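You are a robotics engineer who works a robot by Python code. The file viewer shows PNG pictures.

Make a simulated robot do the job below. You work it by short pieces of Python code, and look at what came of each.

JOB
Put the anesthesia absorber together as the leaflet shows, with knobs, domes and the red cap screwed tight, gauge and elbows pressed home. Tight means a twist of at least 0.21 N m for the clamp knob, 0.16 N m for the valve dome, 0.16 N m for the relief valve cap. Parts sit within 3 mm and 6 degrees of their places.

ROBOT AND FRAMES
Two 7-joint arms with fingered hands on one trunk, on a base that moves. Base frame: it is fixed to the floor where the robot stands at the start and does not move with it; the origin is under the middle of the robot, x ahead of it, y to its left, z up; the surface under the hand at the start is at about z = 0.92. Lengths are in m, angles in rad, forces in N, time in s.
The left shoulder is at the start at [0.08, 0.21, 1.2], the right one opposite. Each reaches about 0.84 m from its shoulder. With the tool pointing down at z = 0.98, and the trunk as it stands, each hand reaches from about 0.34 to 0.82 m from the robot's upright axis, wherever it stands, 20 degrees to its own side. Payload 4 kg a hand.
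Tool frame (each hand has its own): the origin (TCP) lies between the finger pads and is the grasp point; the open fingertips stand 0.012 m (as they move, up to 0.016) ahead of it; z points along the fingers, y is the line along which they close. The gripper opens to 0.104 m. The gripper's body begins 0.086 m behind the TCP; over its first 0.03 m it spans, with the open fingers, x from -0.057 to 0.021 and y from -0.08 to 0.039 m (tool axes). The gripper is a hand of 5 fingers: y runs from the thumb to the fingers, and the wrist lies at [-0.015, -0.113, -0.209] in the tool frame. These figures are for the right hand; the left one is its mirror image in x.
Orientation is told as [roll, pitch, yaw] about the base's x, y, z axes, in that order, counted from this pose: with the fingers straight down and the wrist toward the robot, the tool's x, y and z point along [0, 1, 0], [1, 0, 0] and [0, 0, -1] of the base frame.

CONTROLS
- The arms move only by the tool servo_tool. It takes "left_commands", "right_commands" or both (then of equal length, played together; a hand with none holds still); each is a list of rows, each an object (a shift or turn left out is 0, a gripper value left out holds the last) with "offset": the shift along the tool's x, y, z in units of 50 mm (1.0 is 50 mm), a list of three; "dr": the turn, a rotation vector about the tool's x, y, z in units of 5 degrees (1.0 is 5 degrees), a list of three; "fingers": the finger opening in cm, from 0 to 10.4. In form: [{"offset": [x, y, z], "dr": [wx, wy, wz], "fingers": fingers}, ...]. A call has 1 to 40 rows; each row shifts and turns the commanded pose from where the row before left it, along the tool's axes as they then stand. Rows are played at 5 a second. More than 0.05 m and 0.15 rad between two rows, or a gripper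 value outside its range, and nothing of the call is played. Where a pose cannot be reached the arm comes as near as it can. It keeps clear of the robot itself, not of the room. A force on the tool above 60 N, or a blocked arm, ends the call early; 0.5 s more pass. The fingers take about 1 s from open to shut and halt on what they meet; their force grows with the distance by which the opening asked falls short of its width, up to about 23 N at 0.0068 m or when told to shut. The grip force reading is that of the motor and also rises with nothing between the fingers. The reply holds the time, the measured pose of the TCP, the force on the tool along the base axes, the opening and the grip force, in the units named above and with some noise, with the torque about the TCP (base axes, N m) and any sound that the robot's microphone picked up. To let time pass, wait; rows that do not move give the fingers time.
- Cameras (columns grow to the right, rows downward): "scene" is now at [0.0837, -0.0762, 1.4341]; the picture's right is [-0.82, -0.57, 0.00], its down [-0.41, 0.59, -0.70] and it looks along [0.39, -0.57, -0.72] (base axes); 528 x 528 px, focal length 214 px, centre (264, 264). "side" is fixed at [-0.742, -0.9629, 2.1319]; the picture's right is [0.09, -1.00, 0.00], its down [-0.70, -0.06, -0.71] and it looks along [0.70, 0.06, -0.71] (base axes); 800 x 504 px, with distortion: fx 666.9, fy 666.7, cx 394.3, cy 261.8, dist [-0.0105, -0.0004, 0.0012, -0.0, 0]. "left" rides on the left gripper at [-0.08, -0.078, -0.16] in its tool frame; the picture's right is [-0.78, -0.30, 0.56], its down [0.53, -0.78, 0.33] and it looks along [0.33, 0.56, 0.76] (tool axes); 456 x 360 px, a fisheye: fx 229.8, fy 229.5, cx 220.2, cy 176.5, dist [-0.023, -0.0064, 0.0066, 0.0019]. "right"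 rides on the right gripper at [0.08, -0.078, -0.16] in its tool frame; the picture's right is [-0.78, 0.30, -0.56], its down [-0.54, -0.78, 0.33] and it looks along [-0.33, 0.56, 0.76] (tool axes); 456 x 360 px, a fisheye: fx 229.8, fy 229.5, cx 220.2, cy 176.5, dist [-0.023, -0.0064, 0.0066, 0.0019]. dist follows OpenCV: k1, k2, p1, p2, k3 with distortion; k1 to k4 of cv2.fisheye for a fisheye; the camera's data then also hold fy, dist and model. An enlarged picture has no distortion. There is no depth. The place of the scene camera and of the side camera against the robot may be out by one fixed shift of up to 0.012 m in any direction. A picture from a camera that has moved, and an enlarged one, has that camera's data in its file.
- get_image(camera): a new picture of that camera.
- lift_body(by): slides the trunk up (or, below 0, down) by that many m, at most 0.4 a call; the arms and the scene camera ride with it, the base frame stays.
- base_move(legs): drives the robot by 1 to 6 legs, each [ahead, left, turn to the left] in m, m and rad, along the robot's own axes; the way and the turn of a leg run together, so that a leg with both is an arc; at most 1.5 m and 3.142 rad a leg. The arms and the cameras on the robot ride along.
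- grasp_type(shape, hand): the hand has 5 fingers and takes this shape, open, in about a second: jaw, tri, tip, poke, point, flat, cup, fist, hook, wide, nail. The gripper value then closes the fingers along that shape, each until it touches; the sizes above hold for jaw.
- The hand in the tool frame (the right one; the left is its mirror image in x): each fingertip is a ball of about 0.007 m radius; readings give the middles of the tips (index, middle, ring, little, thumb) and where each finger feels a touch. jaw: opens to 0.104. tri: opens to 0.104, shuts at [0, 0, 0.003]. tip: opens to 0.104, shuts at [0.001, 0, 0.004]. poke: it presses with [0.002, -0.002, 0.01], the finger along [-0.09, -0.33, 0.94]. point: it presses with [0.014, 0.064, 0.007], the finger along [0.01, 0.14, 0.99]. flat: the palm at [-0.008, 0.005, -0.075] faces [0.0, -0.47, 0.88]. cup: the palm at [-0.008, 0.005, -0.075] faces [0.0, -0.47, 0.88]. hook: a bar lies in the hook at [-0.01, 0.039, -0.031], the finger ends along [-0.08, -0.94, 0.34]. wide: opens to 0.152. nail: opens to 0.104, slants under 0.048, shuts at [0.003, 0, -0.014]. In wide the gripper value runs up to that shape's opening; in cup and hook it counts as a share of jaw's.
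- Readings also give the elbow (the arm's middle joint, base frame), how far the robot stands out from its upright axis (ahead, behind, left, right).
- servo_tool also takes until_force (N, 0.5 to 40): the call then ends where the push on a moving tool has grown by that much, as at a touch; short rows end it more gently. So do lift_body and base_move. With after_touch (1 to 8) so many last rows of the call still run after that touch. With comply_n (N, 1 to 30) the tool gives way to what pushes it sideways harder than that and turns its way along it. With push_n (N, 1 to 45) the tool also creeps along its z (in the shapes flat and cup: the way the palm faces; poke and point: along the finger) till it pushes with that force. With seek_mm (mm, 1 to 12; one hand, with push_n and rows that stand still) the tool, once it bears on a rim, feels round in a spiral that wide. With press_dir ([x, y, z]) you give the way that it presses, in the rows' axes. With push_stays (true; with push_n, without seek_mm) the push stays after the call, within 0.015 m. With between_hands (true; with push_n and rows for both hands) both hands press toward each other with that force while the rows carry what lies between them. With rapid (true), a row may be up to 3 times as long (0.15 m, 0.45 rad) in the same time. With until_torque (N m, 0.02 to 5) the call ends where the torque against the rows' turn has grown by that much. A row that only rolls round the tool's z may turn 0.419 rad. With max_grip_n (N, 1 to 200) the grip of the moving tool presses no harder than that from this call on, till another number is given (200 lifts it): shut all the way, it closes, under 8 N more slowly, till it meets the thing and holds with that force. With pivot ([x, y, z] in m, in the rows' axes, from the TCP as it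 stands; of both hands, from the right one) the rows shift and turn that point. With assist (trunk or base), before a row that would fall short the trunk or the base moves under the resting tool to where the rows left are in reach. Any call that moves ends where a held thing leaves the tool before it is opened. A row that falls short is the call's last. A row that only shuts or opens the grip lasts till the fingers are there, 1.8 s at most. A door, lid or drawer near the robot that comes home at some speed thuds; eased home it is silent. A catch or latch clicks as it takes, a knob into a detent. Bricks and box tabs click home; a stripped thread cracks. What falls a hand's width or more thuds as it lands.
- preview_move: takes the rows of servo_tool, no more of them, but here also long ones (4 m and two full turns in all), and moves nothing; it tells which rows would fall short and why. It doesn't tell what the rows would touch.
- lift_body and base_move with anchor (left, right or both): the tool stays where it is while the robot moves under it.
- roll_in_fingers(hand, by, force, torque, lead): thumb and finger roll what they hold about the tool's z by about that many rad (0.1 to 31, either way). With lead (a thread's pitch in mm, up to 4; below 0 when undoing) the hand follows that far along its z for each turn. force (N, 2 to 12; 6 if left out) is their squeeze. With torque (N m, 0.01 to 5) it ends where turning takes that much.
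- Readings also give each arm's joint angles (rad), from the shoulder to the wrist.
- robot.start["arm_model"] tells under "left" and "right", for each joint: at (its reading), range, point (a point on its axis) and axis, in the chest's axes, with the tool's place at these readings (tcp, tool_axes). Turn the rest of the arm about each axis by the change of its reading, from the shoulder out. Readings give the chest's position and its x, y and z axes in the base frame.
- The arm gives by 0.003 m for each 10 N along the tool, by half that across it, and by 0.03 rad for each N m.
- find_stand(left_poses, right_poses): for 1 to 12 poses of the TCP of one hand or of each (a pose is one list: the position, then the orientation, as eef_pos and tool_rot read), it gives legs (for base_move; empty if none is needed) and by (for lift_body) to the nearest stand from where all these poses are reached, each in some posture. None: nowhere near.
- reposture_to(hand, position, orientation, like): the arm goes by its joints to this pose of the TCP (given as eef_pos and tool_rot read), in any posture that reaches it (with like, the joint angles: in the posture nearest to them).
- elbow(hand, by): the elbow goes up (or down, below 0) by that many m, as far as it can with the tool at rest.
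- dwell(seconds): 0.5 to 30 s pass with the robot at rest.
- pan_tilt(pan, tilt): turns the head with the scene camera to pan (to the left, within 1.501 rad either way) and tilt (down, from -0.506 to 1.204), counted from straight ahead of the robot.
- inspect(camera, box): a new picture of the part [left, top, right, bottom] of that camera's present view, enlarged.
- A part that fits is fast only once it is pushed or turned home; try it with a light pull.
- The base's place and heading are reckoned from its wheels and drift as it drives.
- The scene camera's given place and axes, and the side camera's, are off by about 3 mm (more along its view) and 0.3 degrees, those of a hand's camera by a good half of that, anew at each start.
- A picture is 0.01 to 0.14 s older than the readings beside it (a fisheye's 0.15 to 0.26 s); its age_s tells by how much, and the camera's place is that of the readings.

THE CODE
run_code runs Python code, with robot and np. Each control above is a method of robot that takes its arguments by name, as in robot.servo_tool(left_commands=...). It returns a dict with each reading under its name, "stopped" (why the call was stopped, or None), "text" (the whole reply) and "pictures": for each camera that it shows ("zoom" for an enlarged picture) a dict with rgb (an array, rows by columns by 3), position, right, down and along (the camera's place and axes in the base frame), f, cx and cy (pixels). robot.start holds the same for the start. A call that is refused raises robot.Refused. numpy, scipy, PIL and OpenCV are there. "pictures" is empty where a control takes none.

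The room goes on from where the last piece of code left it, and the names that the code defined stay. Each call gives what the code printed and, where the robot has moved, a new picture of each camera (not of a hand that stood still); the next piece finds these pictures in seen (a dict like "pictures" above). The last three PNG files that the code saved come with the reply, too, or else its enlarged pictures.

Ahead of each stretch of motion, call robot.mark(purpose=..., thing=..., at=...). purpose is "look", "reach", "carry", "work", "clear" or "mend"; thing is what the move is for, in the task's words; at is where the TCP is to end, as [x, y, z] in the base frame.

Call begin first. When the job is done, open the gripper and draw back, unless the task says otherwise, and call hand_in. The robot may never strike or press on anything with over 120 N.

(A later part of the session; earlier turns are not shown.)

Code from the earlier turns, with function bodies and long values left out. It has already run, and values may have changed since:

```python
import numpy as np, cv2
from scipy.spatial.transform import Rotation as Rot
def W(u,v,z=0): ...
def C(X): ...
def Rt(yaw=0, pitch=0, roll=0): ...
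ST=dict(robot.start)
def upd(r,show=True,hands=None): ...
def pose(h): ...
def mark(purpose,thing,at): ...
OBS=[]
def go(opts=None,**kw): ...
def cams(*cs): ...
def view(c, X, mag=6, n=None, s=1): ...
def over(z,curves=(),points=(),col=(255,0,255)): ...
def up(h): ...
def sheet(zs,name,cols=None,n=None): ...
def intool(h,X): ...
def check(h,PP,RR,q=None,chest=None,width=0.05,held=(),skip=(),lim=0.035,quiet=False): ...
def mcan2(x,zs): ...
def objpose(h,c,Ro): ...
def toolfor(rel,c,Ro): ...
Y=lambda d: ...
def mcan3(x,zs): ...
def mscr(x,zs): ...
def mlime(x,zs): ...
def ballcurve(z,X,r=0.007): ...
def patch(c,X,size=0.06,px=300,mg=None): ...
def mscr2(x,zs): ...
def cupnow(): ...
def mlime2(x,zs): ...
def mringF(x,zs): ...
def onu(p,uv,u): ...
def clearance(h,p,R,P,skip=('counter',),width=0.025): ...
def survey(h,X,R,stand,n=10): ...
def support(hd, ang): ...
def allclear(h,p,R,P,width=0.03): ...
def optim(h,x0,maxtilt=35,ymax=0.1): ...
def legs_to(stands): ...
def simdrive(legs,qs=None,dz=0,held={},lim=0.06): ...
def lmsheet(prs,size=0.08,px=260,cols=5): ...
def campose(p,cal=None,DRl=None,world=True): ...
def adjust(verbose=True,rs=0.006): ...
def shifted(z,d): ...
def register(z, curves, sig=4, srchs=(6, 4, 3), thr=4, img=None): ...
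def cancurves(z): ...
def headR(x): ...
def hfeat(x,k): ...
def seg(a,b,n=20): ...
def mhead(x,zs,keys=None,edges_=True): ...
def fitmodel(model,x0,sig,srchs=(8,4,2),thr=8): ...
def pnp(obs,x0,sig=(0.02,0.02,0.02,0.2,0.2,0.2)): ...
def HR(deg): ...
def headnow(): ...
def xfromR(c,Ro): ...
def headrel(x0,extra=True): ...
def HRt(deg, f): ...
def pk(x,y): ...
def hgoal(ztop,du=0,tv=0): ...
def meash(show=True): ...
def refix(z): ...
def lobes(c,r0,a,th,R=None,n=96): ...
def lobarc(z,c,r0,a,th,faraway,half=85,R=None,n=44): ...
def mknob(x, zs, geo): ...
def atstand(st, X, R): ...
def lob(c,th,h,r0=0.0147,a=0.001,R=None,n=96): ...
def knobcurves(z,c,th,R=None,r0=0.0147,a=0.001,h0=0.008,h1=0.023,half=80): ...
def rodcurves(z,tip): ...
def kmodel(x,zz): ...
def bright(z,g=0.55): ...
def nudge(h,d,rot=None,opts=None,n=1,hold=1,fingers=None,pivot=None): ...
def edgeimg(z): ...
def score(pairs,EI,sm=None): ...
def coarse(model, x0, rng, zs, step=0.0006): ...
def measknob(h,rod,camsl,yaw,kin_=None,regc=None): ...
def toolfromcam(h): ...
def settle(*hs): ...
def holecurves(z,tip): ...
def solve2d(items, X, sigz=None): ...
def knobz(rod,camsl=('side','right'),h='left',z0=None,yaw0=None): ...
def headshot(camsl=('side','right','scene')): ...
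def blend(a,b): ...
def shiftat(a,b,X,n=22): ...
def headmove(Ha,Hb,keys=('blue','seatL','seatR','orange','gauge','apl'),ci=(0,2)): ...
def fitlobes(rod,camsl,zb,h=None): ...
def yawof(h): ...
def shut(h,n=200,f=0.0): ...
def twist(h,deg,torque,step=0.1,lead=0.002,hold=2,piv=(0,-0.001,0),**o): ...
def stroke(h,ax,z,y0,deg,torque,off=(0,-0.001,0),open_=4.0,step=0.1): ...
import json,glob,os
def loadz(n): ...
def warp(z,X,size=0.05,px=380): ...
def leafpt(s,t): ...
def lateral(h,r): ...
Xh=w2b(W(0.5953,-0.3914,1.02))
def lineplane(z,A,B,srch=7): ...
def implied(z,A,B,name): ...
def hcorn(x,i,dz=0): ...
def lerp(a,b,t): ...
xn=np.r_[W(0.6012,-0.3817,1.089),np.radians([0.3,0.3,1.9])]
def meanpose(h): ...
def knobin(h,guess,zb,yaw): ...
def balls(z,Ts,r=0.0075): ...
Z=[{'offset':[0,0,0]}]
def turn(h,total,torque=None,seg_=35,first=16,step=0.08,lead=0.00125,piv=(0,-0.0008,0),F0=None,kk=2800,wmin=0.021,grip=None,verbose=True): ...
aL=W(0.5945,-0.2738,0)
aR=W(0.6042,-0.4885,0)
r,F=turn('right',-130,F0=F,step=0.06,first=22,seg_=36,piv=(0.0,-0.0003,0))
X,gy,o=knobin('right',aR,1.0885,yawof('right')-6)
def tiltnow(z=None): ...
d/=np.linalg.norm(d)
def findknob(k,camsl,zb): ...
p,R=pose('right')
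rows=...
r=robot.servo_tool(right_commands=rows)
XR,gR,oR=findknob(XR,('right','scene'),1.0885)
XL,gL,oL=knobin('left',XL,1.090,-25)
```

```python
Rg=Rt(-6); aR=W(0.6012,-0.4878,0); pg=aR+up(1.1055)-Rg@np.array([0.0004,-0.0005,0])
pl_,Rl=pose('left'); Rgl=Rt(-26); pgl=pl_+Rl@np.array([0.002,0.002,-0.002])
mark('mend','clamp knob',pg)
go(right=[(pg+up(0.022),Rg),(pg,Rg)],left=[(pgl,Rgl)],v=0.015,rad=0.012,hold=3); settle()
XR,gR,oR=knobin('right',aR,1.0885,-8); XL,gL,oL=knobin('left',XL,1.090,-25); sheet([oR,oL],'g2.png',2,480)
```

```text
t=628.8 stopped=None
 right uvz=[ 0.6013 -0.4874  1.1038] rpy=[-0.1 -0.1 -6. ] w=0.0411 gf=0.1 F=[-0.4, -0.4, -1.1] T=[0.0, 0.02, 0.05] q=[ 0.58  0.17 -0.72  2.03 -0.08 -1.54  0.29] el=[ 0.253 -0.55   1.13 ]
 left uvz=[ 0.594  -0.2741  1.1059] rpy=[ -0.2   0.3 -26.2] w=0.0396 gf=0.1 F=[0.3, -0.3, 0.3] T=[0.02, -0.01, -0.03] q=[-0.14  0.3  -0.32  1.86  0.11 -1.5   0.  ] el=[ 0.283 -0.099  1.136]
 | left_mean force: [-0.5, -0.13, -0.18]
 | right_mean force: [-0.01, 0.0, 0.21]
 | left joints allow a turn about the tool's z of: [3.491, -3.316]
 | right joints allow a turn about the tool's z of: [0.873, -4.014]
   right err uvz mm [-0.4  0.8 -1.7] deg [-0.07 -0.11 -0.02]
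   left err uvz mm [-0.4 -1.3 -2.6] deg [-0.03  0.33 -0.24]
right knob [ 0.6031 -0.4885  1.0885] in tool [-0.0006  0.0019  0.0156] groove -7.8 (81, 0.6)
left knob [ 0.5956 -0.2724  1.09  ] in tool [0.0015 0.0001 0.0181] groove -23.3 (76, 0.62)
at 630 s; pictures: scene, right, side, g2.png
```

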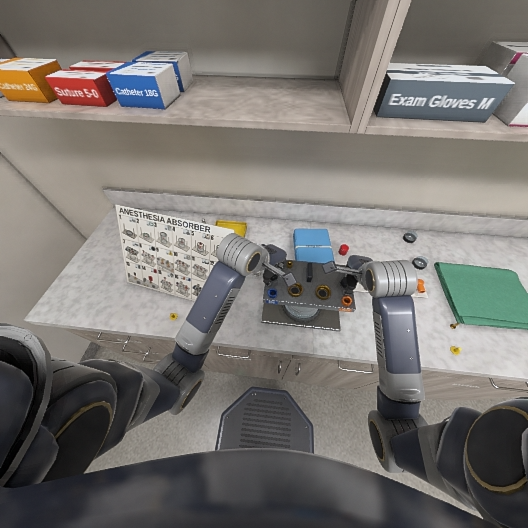

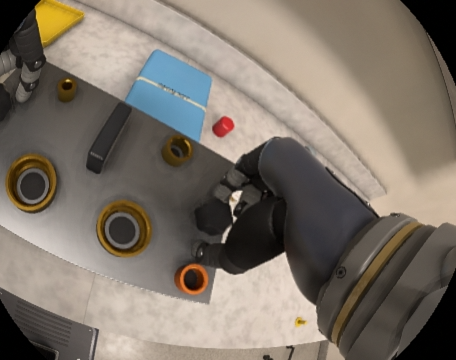

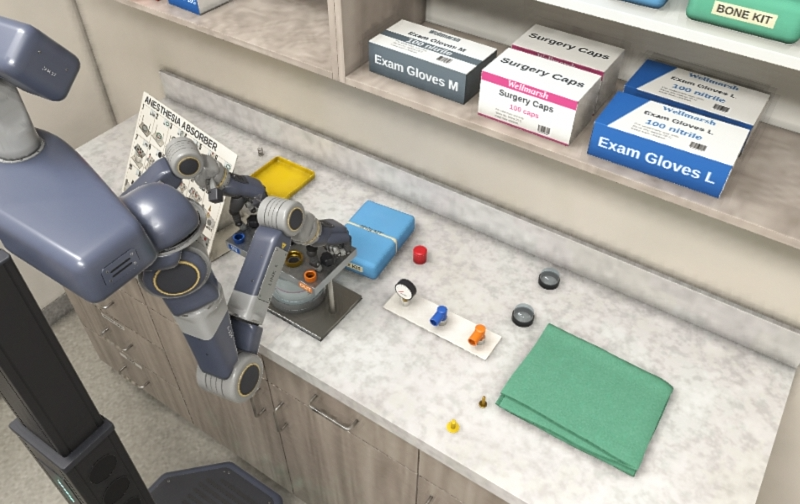

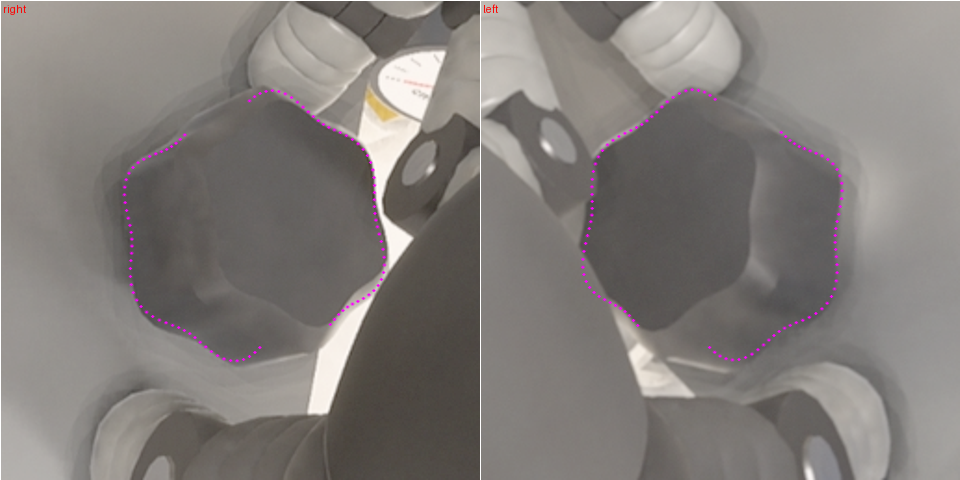

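```python
def roll(h,by,force,**k):
    r=robot.roll_in_fingers(hand=h,by=by,force=force,**k); upd(r,hands=[h]); settle(h); print(r[h+'_fingertips'][0],r[h+'_fingertips'][4]); return r
r=roll('left',-1.0,9)
XL,gL,oL=knobin('left',XL,1.090,gL+25)
tiltnow()
if not r['stopped']:
    r=roll('right',-2.0,11)
    XR,gR,oR=knobin('right',aR,1.089,gR+40)
    tiltnow()
sheet([oR,oL],'g2.png',2,480)
```

```text
t=637.6 stopped=None
 left uvz=[ 0.5943 -0.274   1.1061] rpy=[ -0.2   0.1 -25.8] w=0.0226 gf=0.0 F=[-0.3, 0.8, 0.1] T=[-0.01, -0.01, 0.0] q=[-0.14  0.3  -0.32  1.87  0.1  -1.5   0.01] el=[ 0.282 -0.101  1.137]
 | left_mean force: [-0.24, -2.08, 2.23]
 | left_touch: [[-0.0027, 0.0135, 0.0052], -, -, -, [0.0022, -0.016, 0.0043]]
 | right_mean force: [0.24, 0.08, 0.24]
 | fingers rolled: -1.012
 | strokes: 2
[-0.0043, 0.0199, 0.0048] [0.0013, -0.0228, 0.0041]
left knob [ 0.5958 -0.2731  1.09  ] in tool [0.0003 0.0009 0.0175] groove 0.2 (60, 0.48)
side   h-front    n=36 len=374 yaw 1.29  sens 0.67
side   h-back     n=7 len=335 yaw 1.27  sens 0.81
side   h-left     n=20 len=198 yaw 1.27  sens 0.91
side   h-right    n=60 len=215 yaw 1.67  sens 0.66
scene  h-front    n=51 len=345 yaw 1.43  sens 0.49
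scene  h-back     n=40 len=260 yaw 1.27  sens 0.76
scene  h-left     n=26 len=133 yaw 1.62  sens 0.06
scene  h-right    n=24 len=145 yaw 2.00  sens -0.41
t=649.0 stopped=None
 right uvz=[ 0.6002 -0.4882  1.1039] rpy=[-0.1 -0.1 -6. ] w=0.029 gf=0.0 F=[-0.5, 0.1, 0.3] T=[0.02, 0.02, 0.02] q=[ 0.59  0.17 -0.72  2.03 -0.08 -1.54  0.28] el=[ 0.253 -0.55   1.13 ]
 | left_mean force: [0.1, -0.42, 1.25]
 | left_touch: [[0.0, 0.0155, 0.004], -, -, -, [-0.0006, -0.0159, 0.0022]]
 | right_mean force: [-2.43, -2.53, 0.47]
 | right_touch: [-, -, -, -, [-0.0023, -0.0152, 0.0016]]
 | fingers rolled: -1.99
 | strokes: 4
[0.0024, 0.0195, 0.0036] [-0.0036, -0.0214, 0.002]
right knob [ 0.6034 -0.488   1.089 ] in tool [0.0021 0.0006 0.0151] groove 33.4 (78, 0.49)
side   h-front    n=36 len=374 yaw 1.55  sens 0.67
side   h-back     n=7 len=341 yaw 0.97  sens 0.81
side   h-left     n=20 len=198 yaw 1.37  sens 0.91
side   h-right    n=60 len=215 yaw 1.73  sens 0.66
scene  h-front    n=51 len=345 yaw 1.63  sens 0.49
scene  h-back     n=40 len=240 yaw 1.63  sens 0.76
scene  h-left     n=30 len=125 yaw 1.86  sens 0.06
scene  h-right    n=22 len=162 yaw 2.11  sens -0.41
at 649 s; pictures: scene, right, left, side, g2.png
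```

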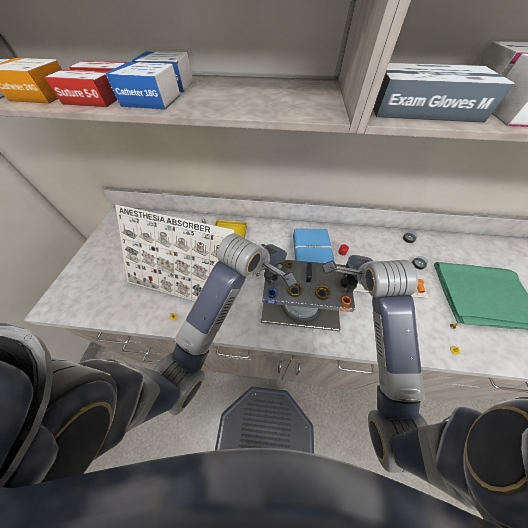

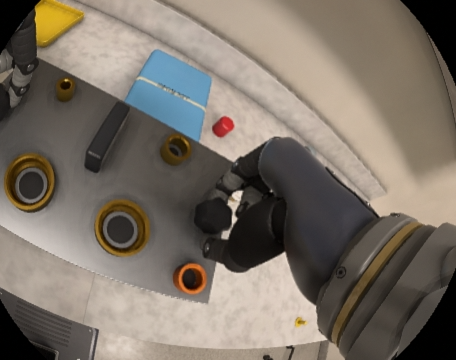

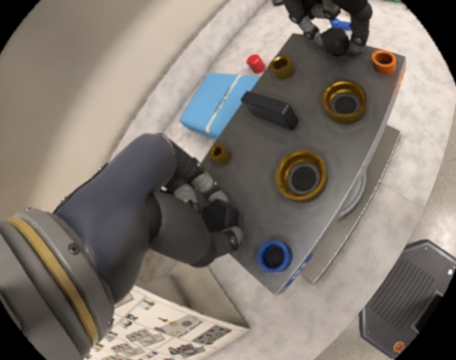

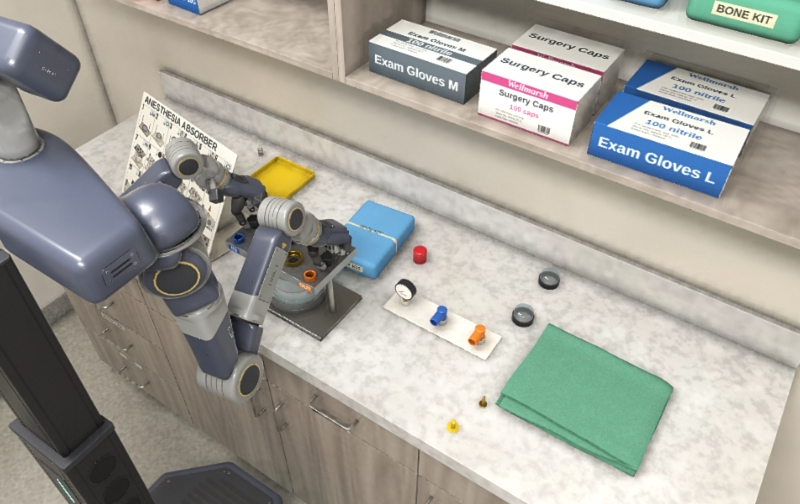

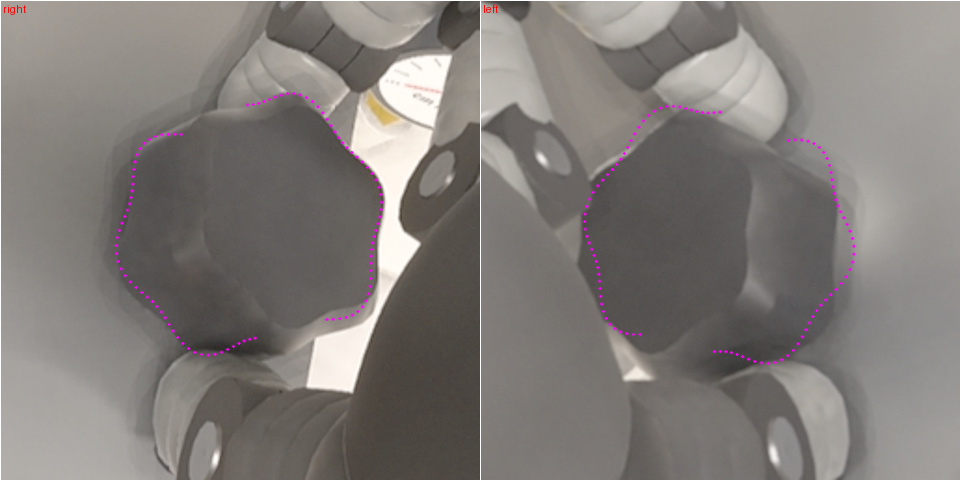

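```python
r=robot.servo_tool(right_commands=[{'offset':[0.03,0.005,-0.02],'fingers':3.8}]); upd(r,show=False)
mark('work','clamp knob',pose('left')[0]-up(0.001))
r=roll('left',7.0,10,torque=0.11,lead=1.25)
upd(robot.dwell(seconds=0.5),show=False); settle()
cams()
XL,gL,oL=findknob(XL,('left','right'),1.089); print(intool('left',XL))
XR,gR,oR=findknob(XR,('right','left'),1.0888); print(intool('right',XR))
tiltnow(); sheet(oL+oR,'g2.png',2,480)
```

```text
t=668.3 stopped=the twist at the wrist rose to the torque asked for
 left uvz=[ 0.5946 -0.2735  1.1055] rpy=[ -0.2   0.1 -25.8] w=0.0263 gf=0.1 F=[0.3, -0.4, -0.4] T=[-0.01, -0.03, 0.0] q=[-0.14  0.3  -0.32  1.87  0.1  -1.5   0.01] el=[ 0.282 -0.1    1.139]
 | fingers rolled: 5.114
 | strokes: 9
[-0.0077, 0.0194, 0.0042] [0.0057, -0.0227, 0.003]
('left', 'right') knob [ 0.5965 -0.2709  1.089 ] groove -30.9 [106, 118, 106]
[ 0.0031 -0.0003  0.0189]
('right', 'left') knob [ 0.6022 -0.4872  1.0888] groove -15.8 [114, 133, 134]
[-0.0016 -0.0008  0.0167]
side   h-front    n=35 len=368 yaw 1.25  sens 0.67
side   h-back     n=6 len=312 yaw -0.68  sens 0.79
side   h-left     n=23 len=192 yaw 1.49  sens 0.91
side   h-right    n=60 len=215 yaw 1.34  sens 0.66
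scene  h-front    n=44 len=345 yaw 1.29  sens 0.49
scene  h-back     n=39 len=260 yaw 1.24  sens 0.76
scene  h-left     n=26 len=142 yaw 1.22  sens 0.07
scene  h-right    n=26 len=150 yaw 1.32  sens -0.40
at 669 s; pictures: scene, right, left, side, g2.png
```

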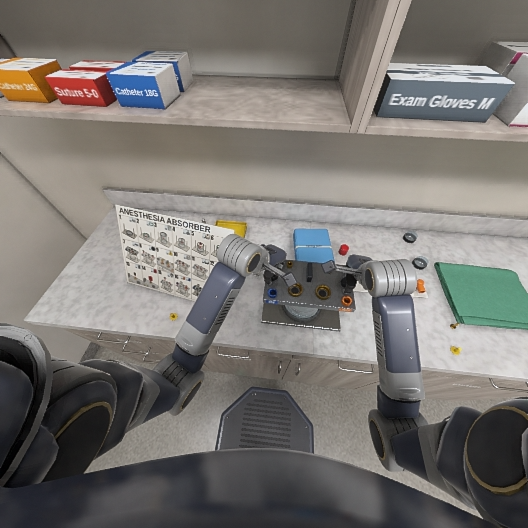

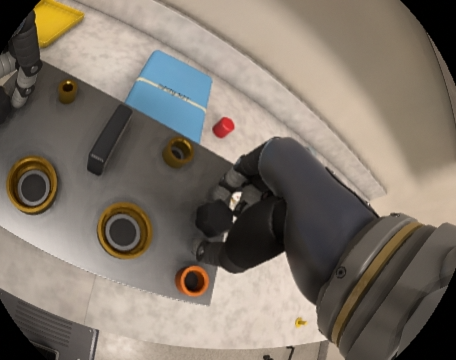

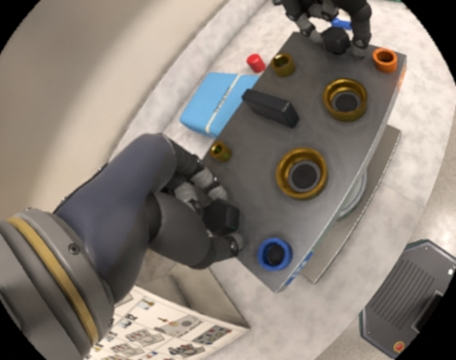

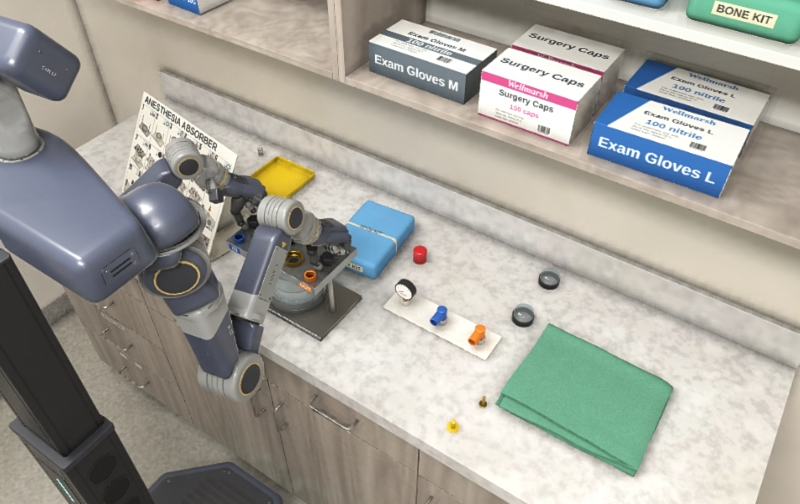

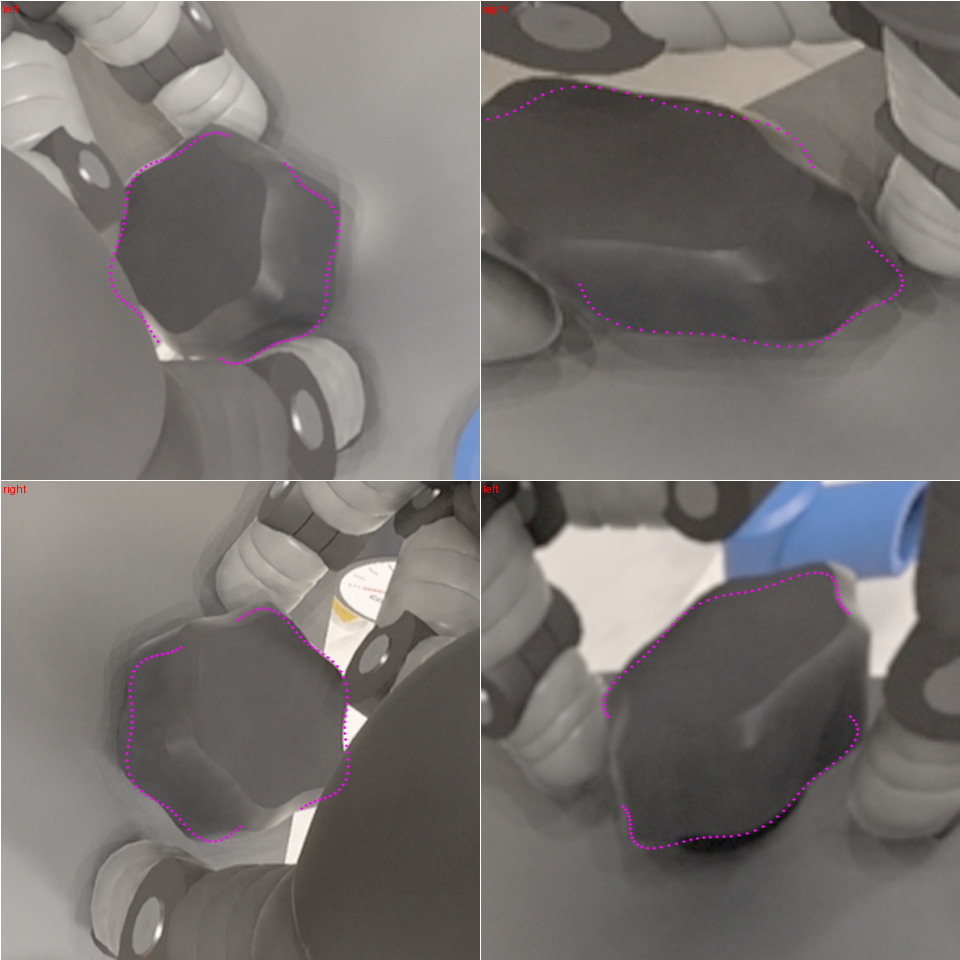

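```python
MNT={}
for h in('left','right'):
    Rs=[];ts=[]
    for f in sorted(glob.glob('/workdir/runs/start0/pics/*_%s.json'%h)):
        pass
    for o in OBS:
        p=o[0]
        if p['cam']==h and 'tool' in p:
            tp,tR=p['tool']; c0,cR=p['cam0']; Rs.append(tR.T@cR); ts.append(tR.T@(c0-tp))
    print(h,len(Rs))
    if Rs:
        m=Rot.from_matrix(Rs).mean(); MNT[h]=(np.median(ts,0),m.as_matrix()); print(MNT[h],np.degrees((Rot.from_matrix(Rs)*m.inv()).magnitude()).round(2)[:20])
print(robot.start['pictures']['left'].keys())
j=json.load(open('/workdir/runs/start0/now.json')); print(list(j.keys()) if isinstance(j,dict) else j)
```

```text
left 17
(array([-0.0802, -0.0787, -0.1602]), array([[-0.7762,  0.5347,  0.334 ],
       [-0.2957, -0.7766,  0.5562],
       [ 0.5568,  0.333 ,  0.761 ]])) [0.05 0.05 0.05 0.05 0.05 0.05 0.05 0.05 0.05 0.05 0.12 0.12 0.11 0.11 0.11 0.06 0.12]
right 19
(array([ 0.0788, -0.0778, -0.1613]), array([[-0.7761, -0.5348, -0.3341],
       [ 0.2961, -0.7768,  0.5557],
       [-0.5567,  0.3324,  0.7613]])) [0.05 0.05 0.05 0.05 0.09 0.09 0.09 0.09 0.09 0.09 0.08 0.08 0.08 0.1  0.1  0.1  0.1  0.09 0.09]
dict_keys(['position', 'right', 'down', 'along', 'f', 'cx', 'cy', 'fy', 'dist', 'model', 'age_s', 'rgb'])
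['scene', 'right', 'left', 'side']
at 669 s; pictures: none, as the robot has not moved
```

```python
r=robot.servo_tool(left_commands=[{'fingers':3.6}]); upd(r,show=False); settle()
pl_,Rl=pose('left'); pgl=pl_+Rl@np.array([0.0012,0.0005,0.0])
Rg=Rt(38); aR=W(0.6026,-0.4876,0); pg=aR+up(1.1055)-Rg@np.array([0.0004,-0.0005,0])
go(right=[(pg,Rg)],left=[(pgl,Rt(-27))],w=0.14)
r=robot.servo_tool(left_commands=[{'fingers':0.0}]+Z*4,max_grip_n=11); upd(r,hands=['left']); print(ST['left_fingertips'],lateral('left',r)); settle()
XL,gL,oL=knobin('left',XL,1.089,-27); XR,gR,oR=knobin('right',aR,1.0888,38); sheet([oL,oR],'g2.png',2,480)
ys=np.linspace(-27,-130,12); check('left',[XL+up(0.017) for y in ys],[Rt(y) for y in ys],width=0.03,skip=('head','rodL','canister'),lim=0.05);
```

```text
t=675.8 stopped=None
 right uvz=[ 0.6031 -0.4897  1.105 ] rpy=[-0.2 -0.2 38.1] w=0.0363 gf=0.1 F=[-0.2, -1.0, 0.0] T=[-0.01, -0.02, -0.01] q=[ 0.74  0.29 -0.62  1.9   0.58 -1.59 -0.55] el=[ 0.272 -0.578  1.141]
 left uvz=[ 0.5957 -0.2746  1.1056] rpy=[ -0.1  -0.2 -26.8] w=0.0314 gf=0.1 F=[-0.4, 0.4, 0.1] T=[-0.01, 0.0, -0.01] q=[-0.13  0.29 -0.32  1.86  0.12 -1.49 -0.01] el=[ 0.279 -0.098  1.136]
 | left joints allow a turn about the tool's z of: [3.491, -3.491]
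 | right joints allow a turn about the tool's z of: [1.745, -3.142]
   right err uvz mm [-0.1 -2.1 -0.5] deg [-0.07 -0.28  0.1 ]
   left err uvz mm [-0.5 -1.6 -2.3] deg [-0.15 -0.18  0.19]
t=677.7 stopped=None
 left uvz=[ 0.5952 -0.2746  1.1057] rpy=[  0.   -0.1 -27.2] w=0.021 gf=10.6 F=[-0.6, -0.5, 0.5] T=[-0.03, -0.01, 0.03] q=[-0.13  0.29 -0.32  1.86  0.12 -1.49 -0.02] el=[ 0.279 -0.098  1.136]
 | left_mean force: [-0.45, 0.42, 0.04]
 | left_touch: [[0.0006, 0.0138, 0.0051], -, -, -, [0.0007, -0.017, 0.0029]]
 | right_mean force: [0.13, 0.02, 0.08]
 | left joints allow a turn about the tool's z of: [3.491, -3.491]
[[-0.0008, 0.0191, 0.0053], [0.0083, -0.0038, -0.0568], [0.0251, -0.0057, -0.0646], [0.0358, -0.006, -0.069], [-0.001, -0.0225, 0.0034]] [-0.1434 -0.5986 -0.0406]
left knob [ 0.5964 -0.2726  1.089 ] in tool [ 0.0007 -0.0003  0.0171] groove -25.0 (71, 0.47)
right knob [ 0.6016 -0.4867  1.0888] in tool [0.0033 0.0005 0.0156] groove 39.3 (81, 0.57)
left rows 11 ikerr 0.0000 q_end [-0.02  0.83 -0.43  1.1   1.   -2.   -1.65] elbow [ 0.421 -0.086  1.214] q6min -2.00 {('fin', 'knuckle'): (0.04, 11)}
at 678 s; pictures: scene, right, left, side, g2.png
```

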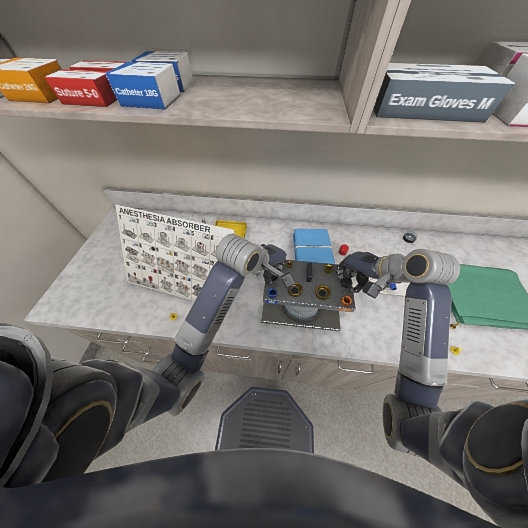

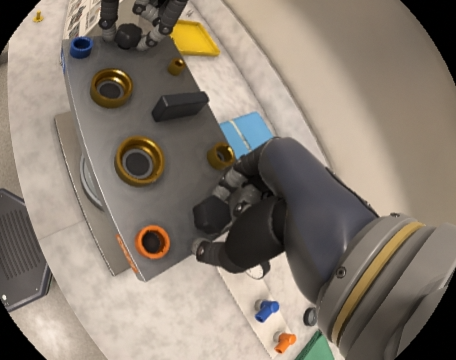

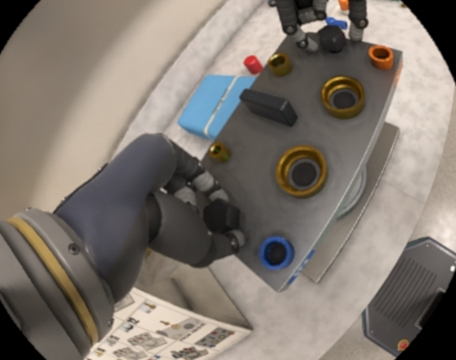

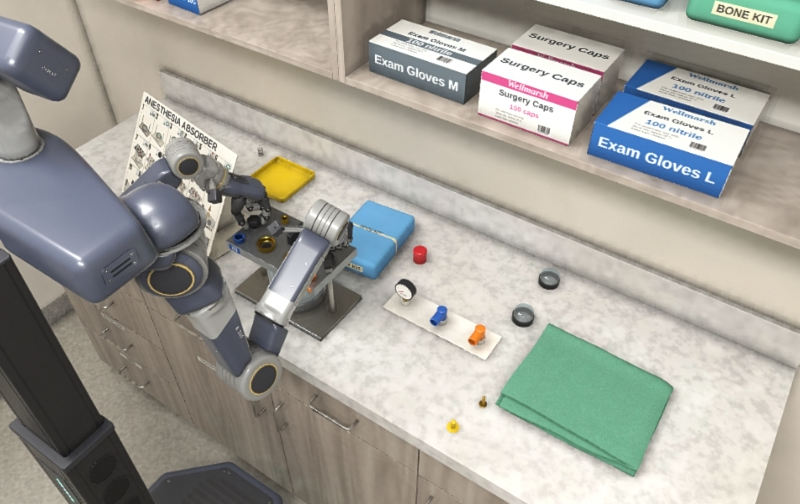

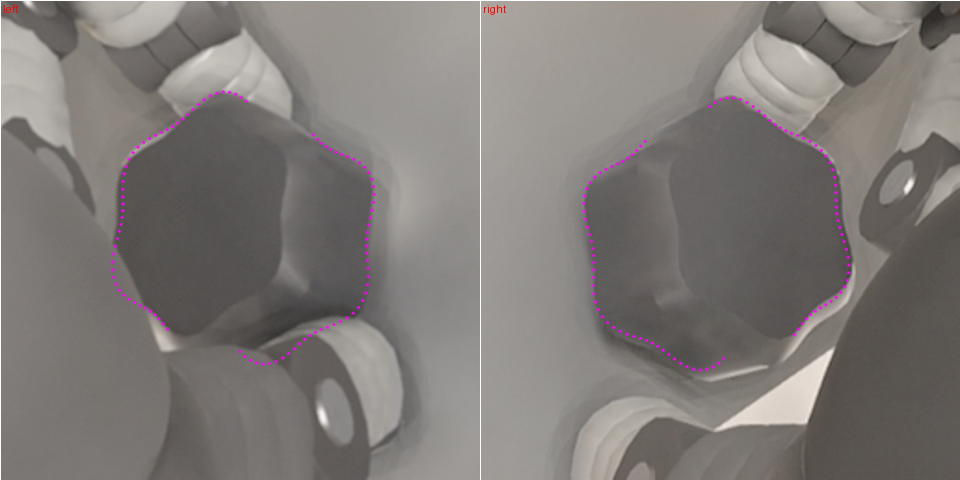

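```python
def turn(h,total,torque=None,seg_=35,first=20,step=0.06,lead=0.00125,piv=(0,-0.0008,0),wmin=0.0195,grip=None):
    done=0; sg=np.sign(total); r=None; F=np.zeros(3)
    while abs(total-done)>1:
        deg=sg*min(first if done==0 else seg_,abs(total-done)); p,R=pose(h); n=int(np.ceil(np.radians(abs(deg))/step)); a=np.radians(deg)/n; dz=R.T@up(-1.0)
        c=np.array([0,np.clip(F[1]/4000,-0.001,0.001),0])
        rows=[{'offset':[float(x) for x in (dz*lead*a/2/np.pi+(c if i==0 else 0))/0.05],'dr':[float(x) for x in dz*a/np.radians(5)]} for i in range(n)]+Z*2
        kw={}
        if grip: kw['max_grip_n']=grip
        if torque: kw['until_torque']=float(np.clip(torque-ST[h+'_wrist_torque'][2]*sg,0.03,5))
        r=robot.servo_tool(**{h+'_commands':rows},pivot=[float(x) for x in piv],**kw); upd(r,show=False); done+=deg
        F=pose(h)[1].T@np.array(r[h+'_wrist_force']); tp=np.array(r[h+'_fingertips'])
        print('yaw %.1f Tz %.2f F'%(yawof(h),r[h+'_wrist_torque'][2]),F.round(1),'w',r[h+'_gripper_width'],'gf',r[h+'_gripper_force'],'tips',tp[0].round(4),tp[4].round(4),r['stopped'])
        if r['stopped'] or r[h+'_gripper_width']<wmin or np.hypot(F[0],F[1])>6: break
    return r,F
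r=robot.servo_tool(left_commands=[{'fingers':0.0}]+Z*2,max_grip_n=20); upd(r,show=False); print(r['left_gripper_width'],r['left_gripper_force'],lateral('left',r),r['left_wrist_torque'])
r,F=turn('left',70,torque=0.3,first=25,seg_=25,piv=(-0.0005,-0.001,0))
settle('left'); XL,gL,oL=knobin('left',XL,1.089,yawof('left')+5)
r=robot.servo_tool(right_commands=[{'offset':[0.04,0.016,-0.01]},{'fingers':0.0}]+Z*4,max_grip_n=11); upd(r); print(ST['right_fingertips'],lateral('right',r)); settle()
XR,gR,oR=knobin('right',aR,1.0888,38); sheet([oL,oR],'g2.png',2,480)
```

```text
0.0207 19.7 [-1.4219 -0.5696 -0.16  ] [-0.01, 0.01, 0.0]
yaw -47.8 Tz 0.16 F [-7.  -1.4 -0.1] w 0.0198 gf 20.2 tips [0.0005 0.0167 0.0039] [ 0.0004 -0.0206  0.003 ] stopped in row 8 (left hand): the torque grew by the amount asked; the commanded pose is now the measured one
left knob [ 0.5927 -0.276   1.089 ] in tool [0.0009 0.0008 0.0153] groove -42.7 (56, 0.23)
t=683.7 stopped=None
 left uvz=[ 0.5916 -0.2776  1.1064] rpy=[ -0.1   0.2 -48.1] w=0.0195 gf=19.9 F=[-8.4, 0.7, 0.3] T=[0.01, 0.04, 0.1] q=[-0.05  0.35 -0.3   1.79  0.4  -1.54 -0.41] el=[ 0.295 -0.096  1.143]
 right uvz=[ 0.6018 -0.487   1.1039] rpy=[-0.2 -0.2 37.9] w=0.0269 gf=5.4 F=[-1.2, -1.3, 0.3] T=[0.0, 0.01, 0.0] q=[ 0.73  0.3  -0.62  1.9   0.57 -1.58 -0.54] el=[ 0.278 -0.572  1.138]
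 | left_mean force: [-9.3, 0.01, -0.01]
 | left_touch: [[0.0003, 0.0118, 0.0039], -, -, -, [0.0006, -0.0166, 0.0032]]
 | right_mean force: [0.55, -1.02, 0.1]
 | right_touch: [[0.0011, 0.0154, 0.0039], -, -, -, [0.0008, -0.0158, 0.0032]]
 | right joints allow a turn about the tool's z of: [1.745, -3.142]
[[0.0003, 0.0206, 0.004], [-0.0085, -0.0028, -0.0572], [-0.0244, -0.0053, -0.064], [-0.0369, -0.0062, -0.0687], [-0.0005, -0.0215, 0.0035]] [-1.091   0.3918 -0.0952]
right knob [ 0.6025 -0.4866  1.0888] in tool [0.0007 0.0004 0.0165] groove 37.6 (84, 0.58)
at 684 s; pictures: scene, right, left, side, g2.png
```

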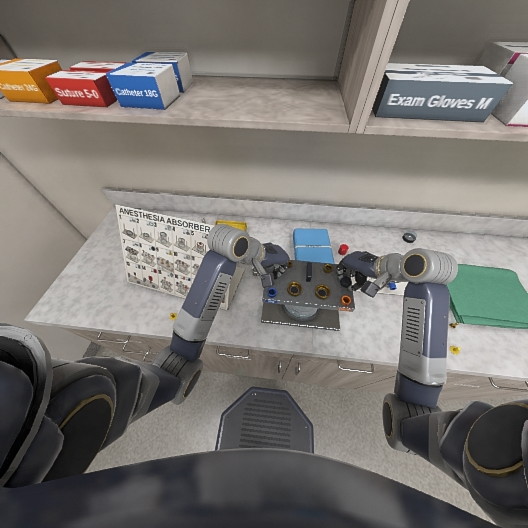

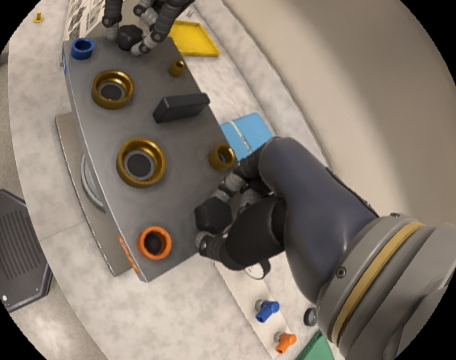

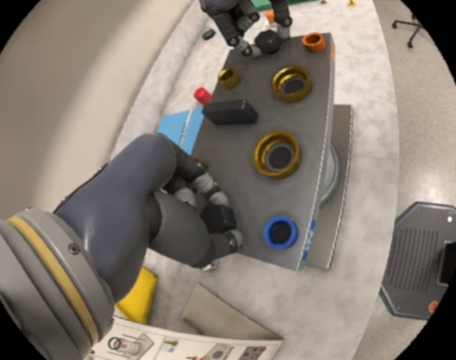

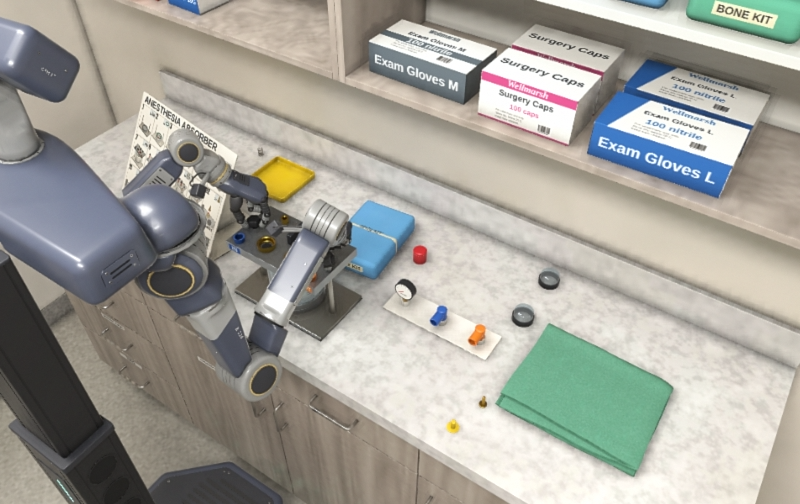

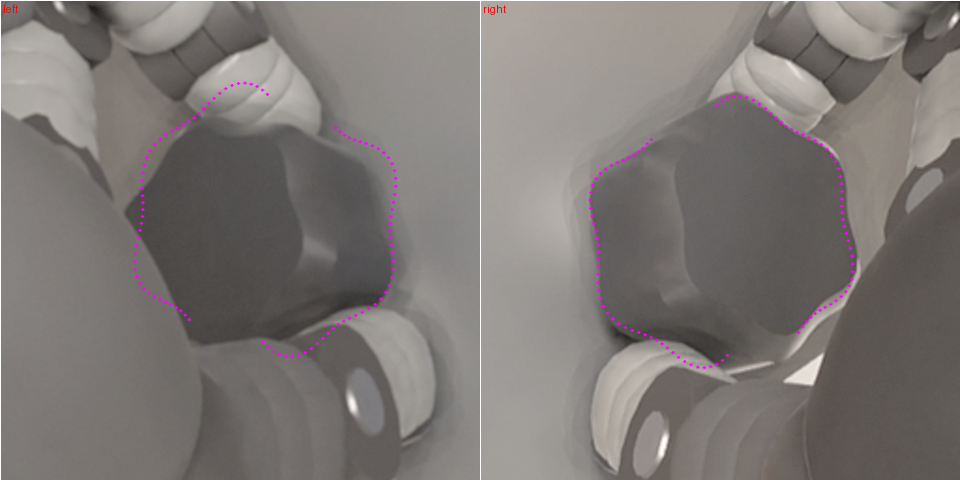

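```python
r=robot.servo_tool(left_commands=[{'fingers':3.8}]+Z*3); upd(r); settle(); cams()
XL,gL,oL=findknob(XL,('left','right','side'),1.089); print(intool('left',XL))
XL1,gL1,oL1=knobin('left',XL,1.089,gL)
tiltnow(); sheet(oL+[oL1],'g2.png',4,400)
```

```text
t=687.4 stopped=None
 left uvz=[ 0.5905 -0.2766  1.1055] rpy=[  0.2   0.1 -47.6] w=0.0371 gf=0.1 F=[-0.1, -0.6, 0.5] T=[0.02, -0.01, 0.01] q=[-0.05  0.34 -0.3   1.81  0.39 -1.54 -0.4 ] el=[ 0.292 -0.097  1.139]
 right uvz=[ 0.6026 -0.488   1.1051] rpy=[-0.2 -0.1 37.9] w=0.0277 gf=11.2 F=[-2.7, -3.2, 1.0] T=[-0.01, 0.03, 0.03] q=[ 0.74  0.29 -0.62  1.9   0.57 -1.59 -0.54] el=[ 0.276 -0.574  1.139]
 | left_mean force: [-0.31, 0.22, 0.0]
 | right_mean force: [-2.47, -2.61, 0.54]
 | right_touch: [[0.0012, 0.0153, 0.0024], -, -, -, [0.001, -0.0174, 0.0031]]
 | left joints allow a turn about the tool's z of: [3.142, -3.84]
('left', 'right', 'side') knob [ 0.5957 -0.2704  1.089 ] groove -27.6 [154, 184, 181]
[ 0.0088 -0.0009  0.0176]
left knob [ 0.5937 -0.2699  1.089 ] in tool [ 0.0076 -0.0026  0.0176] groove -23.9 (56, 0.34)
side   h-front    n=39 len=368 yaw 1.24  sens 0.67
side   h-back     n=29 len=358 yaw 1.22  sens 0.81
side   h-left     n=21 len=185 yaw 1.48  sens 0.91
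side   h-right    n=60 len=215 yaw 1.35  sens 0.66
scene  h-front    n=54 len=345 yaw 1.32  sens 0.49
scene  h-back     n=39 len=194 yaw 1.31  sens 0.76
scene  h-left     n=13 len=147 yaw 2.21  sens 0.06
scene  h-right    n=31 len=135 yaw 1.68  sens -0.40
at 687 s; pictures: scene, left, side, g2.png
```

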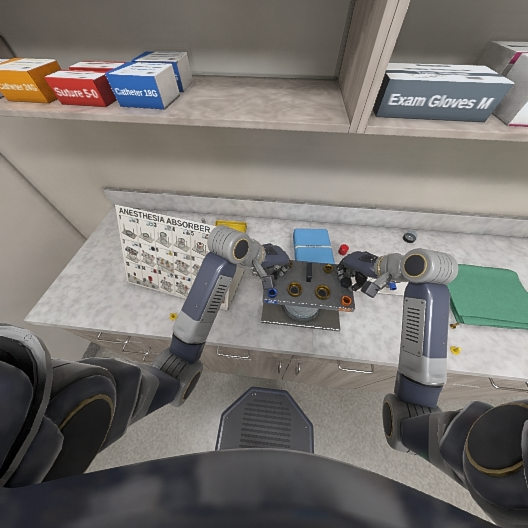

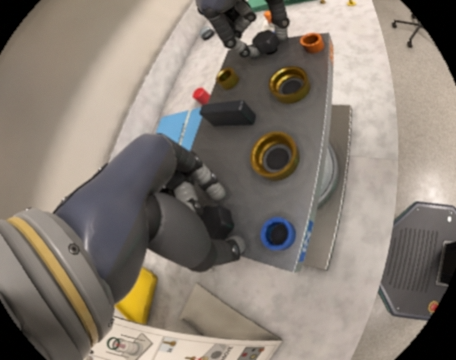

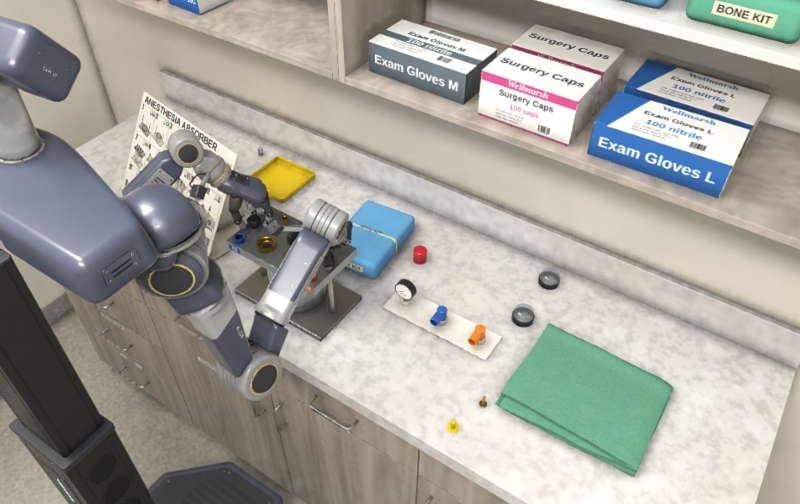

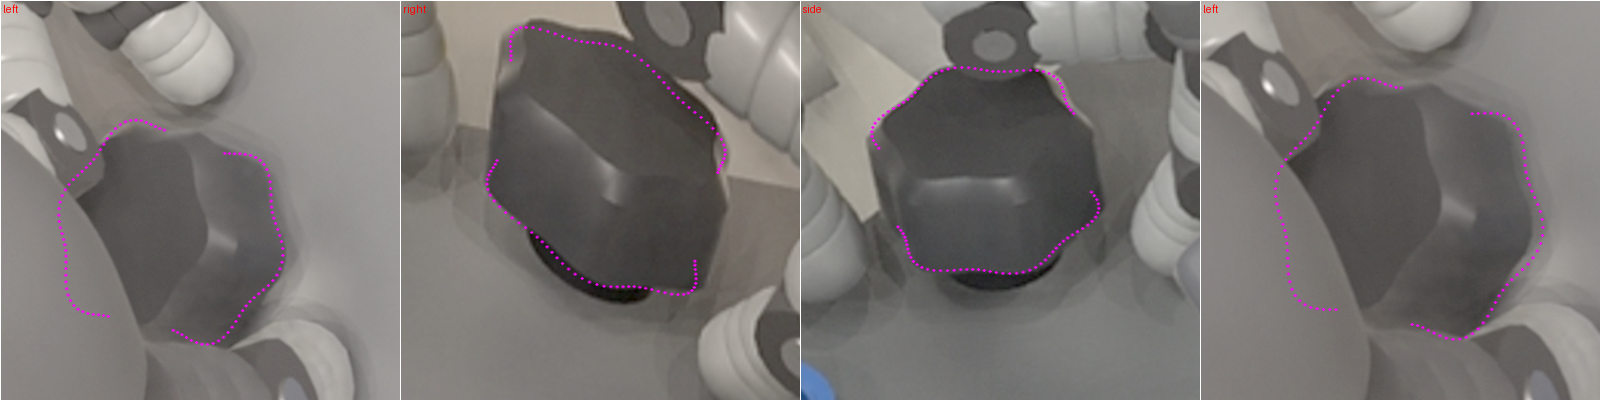

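```python
XR,gR,oR=knobin('right',aR,1.0888,38)
r=robot.servo_tool(right_commands=[{'offset':[-0.01,-0.016,0]}]+Z*3); upd(r,show=False); print(lateral('right',r))
r=robot.servo_tool(right_commands=[{'fingers':0.0}]+Z*3,max_grip_n=19); upd(r,show=False); print(lateral('right',r),r['right_gripper_width'],r['right_gripper_force'],r['right_wrist_torque'])
os_=[oR]
for i in range(2):
    r,F=turn('right',8,first=8,step=0.04,piv=(0.0004,-0.0003,0)); settle('right'); XR,gR,oR=knobin('right',aR,1.0888,gR-4); os_.append(oR)
    if np.hypot(F[0],F[1])>5: break
sheet(os_,'g2.png',3,480)
```

```text
right knob [ 0.6024 -0.4867  1.0888] in tool [0.0006 0.0002 0.0171] groove 40.1 (72, 0.72)
[-2.3154 -2.2814 -0.0853]
[-2.2743 -2.76   -0.3164] 0.0247 19.1 [0.01, 0.03, 0.03]
yaw 30.0 Tz 0.13 F [-1.6 -3.8  0.2] w 0.0241 gf 18.9 tips [-0.0003  0.019   0.0036] [-0.0027 -0.0215  0.0031] None
right knob [ 0.6025 -0.4868  1.0888] in tool [0.0004 0.0001 0.016 ] groove 39.0 (82, 0.59)
yaw 22.3 Tz 0.11 F [-0.1 -2.9 -0. ] w 0.0241 gf 18.8 tips [0.0007 0.0197 0.0045] [-0.0023 -0.0206  0.0026] None
right knob [ 0.6034 -0.4882  1.0888] in tool [ 0.0002 -0.0005  0.0167] groove 37.4 (79, 0.66)
at 692 s; pictures: scene, right, side, g2.png
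```

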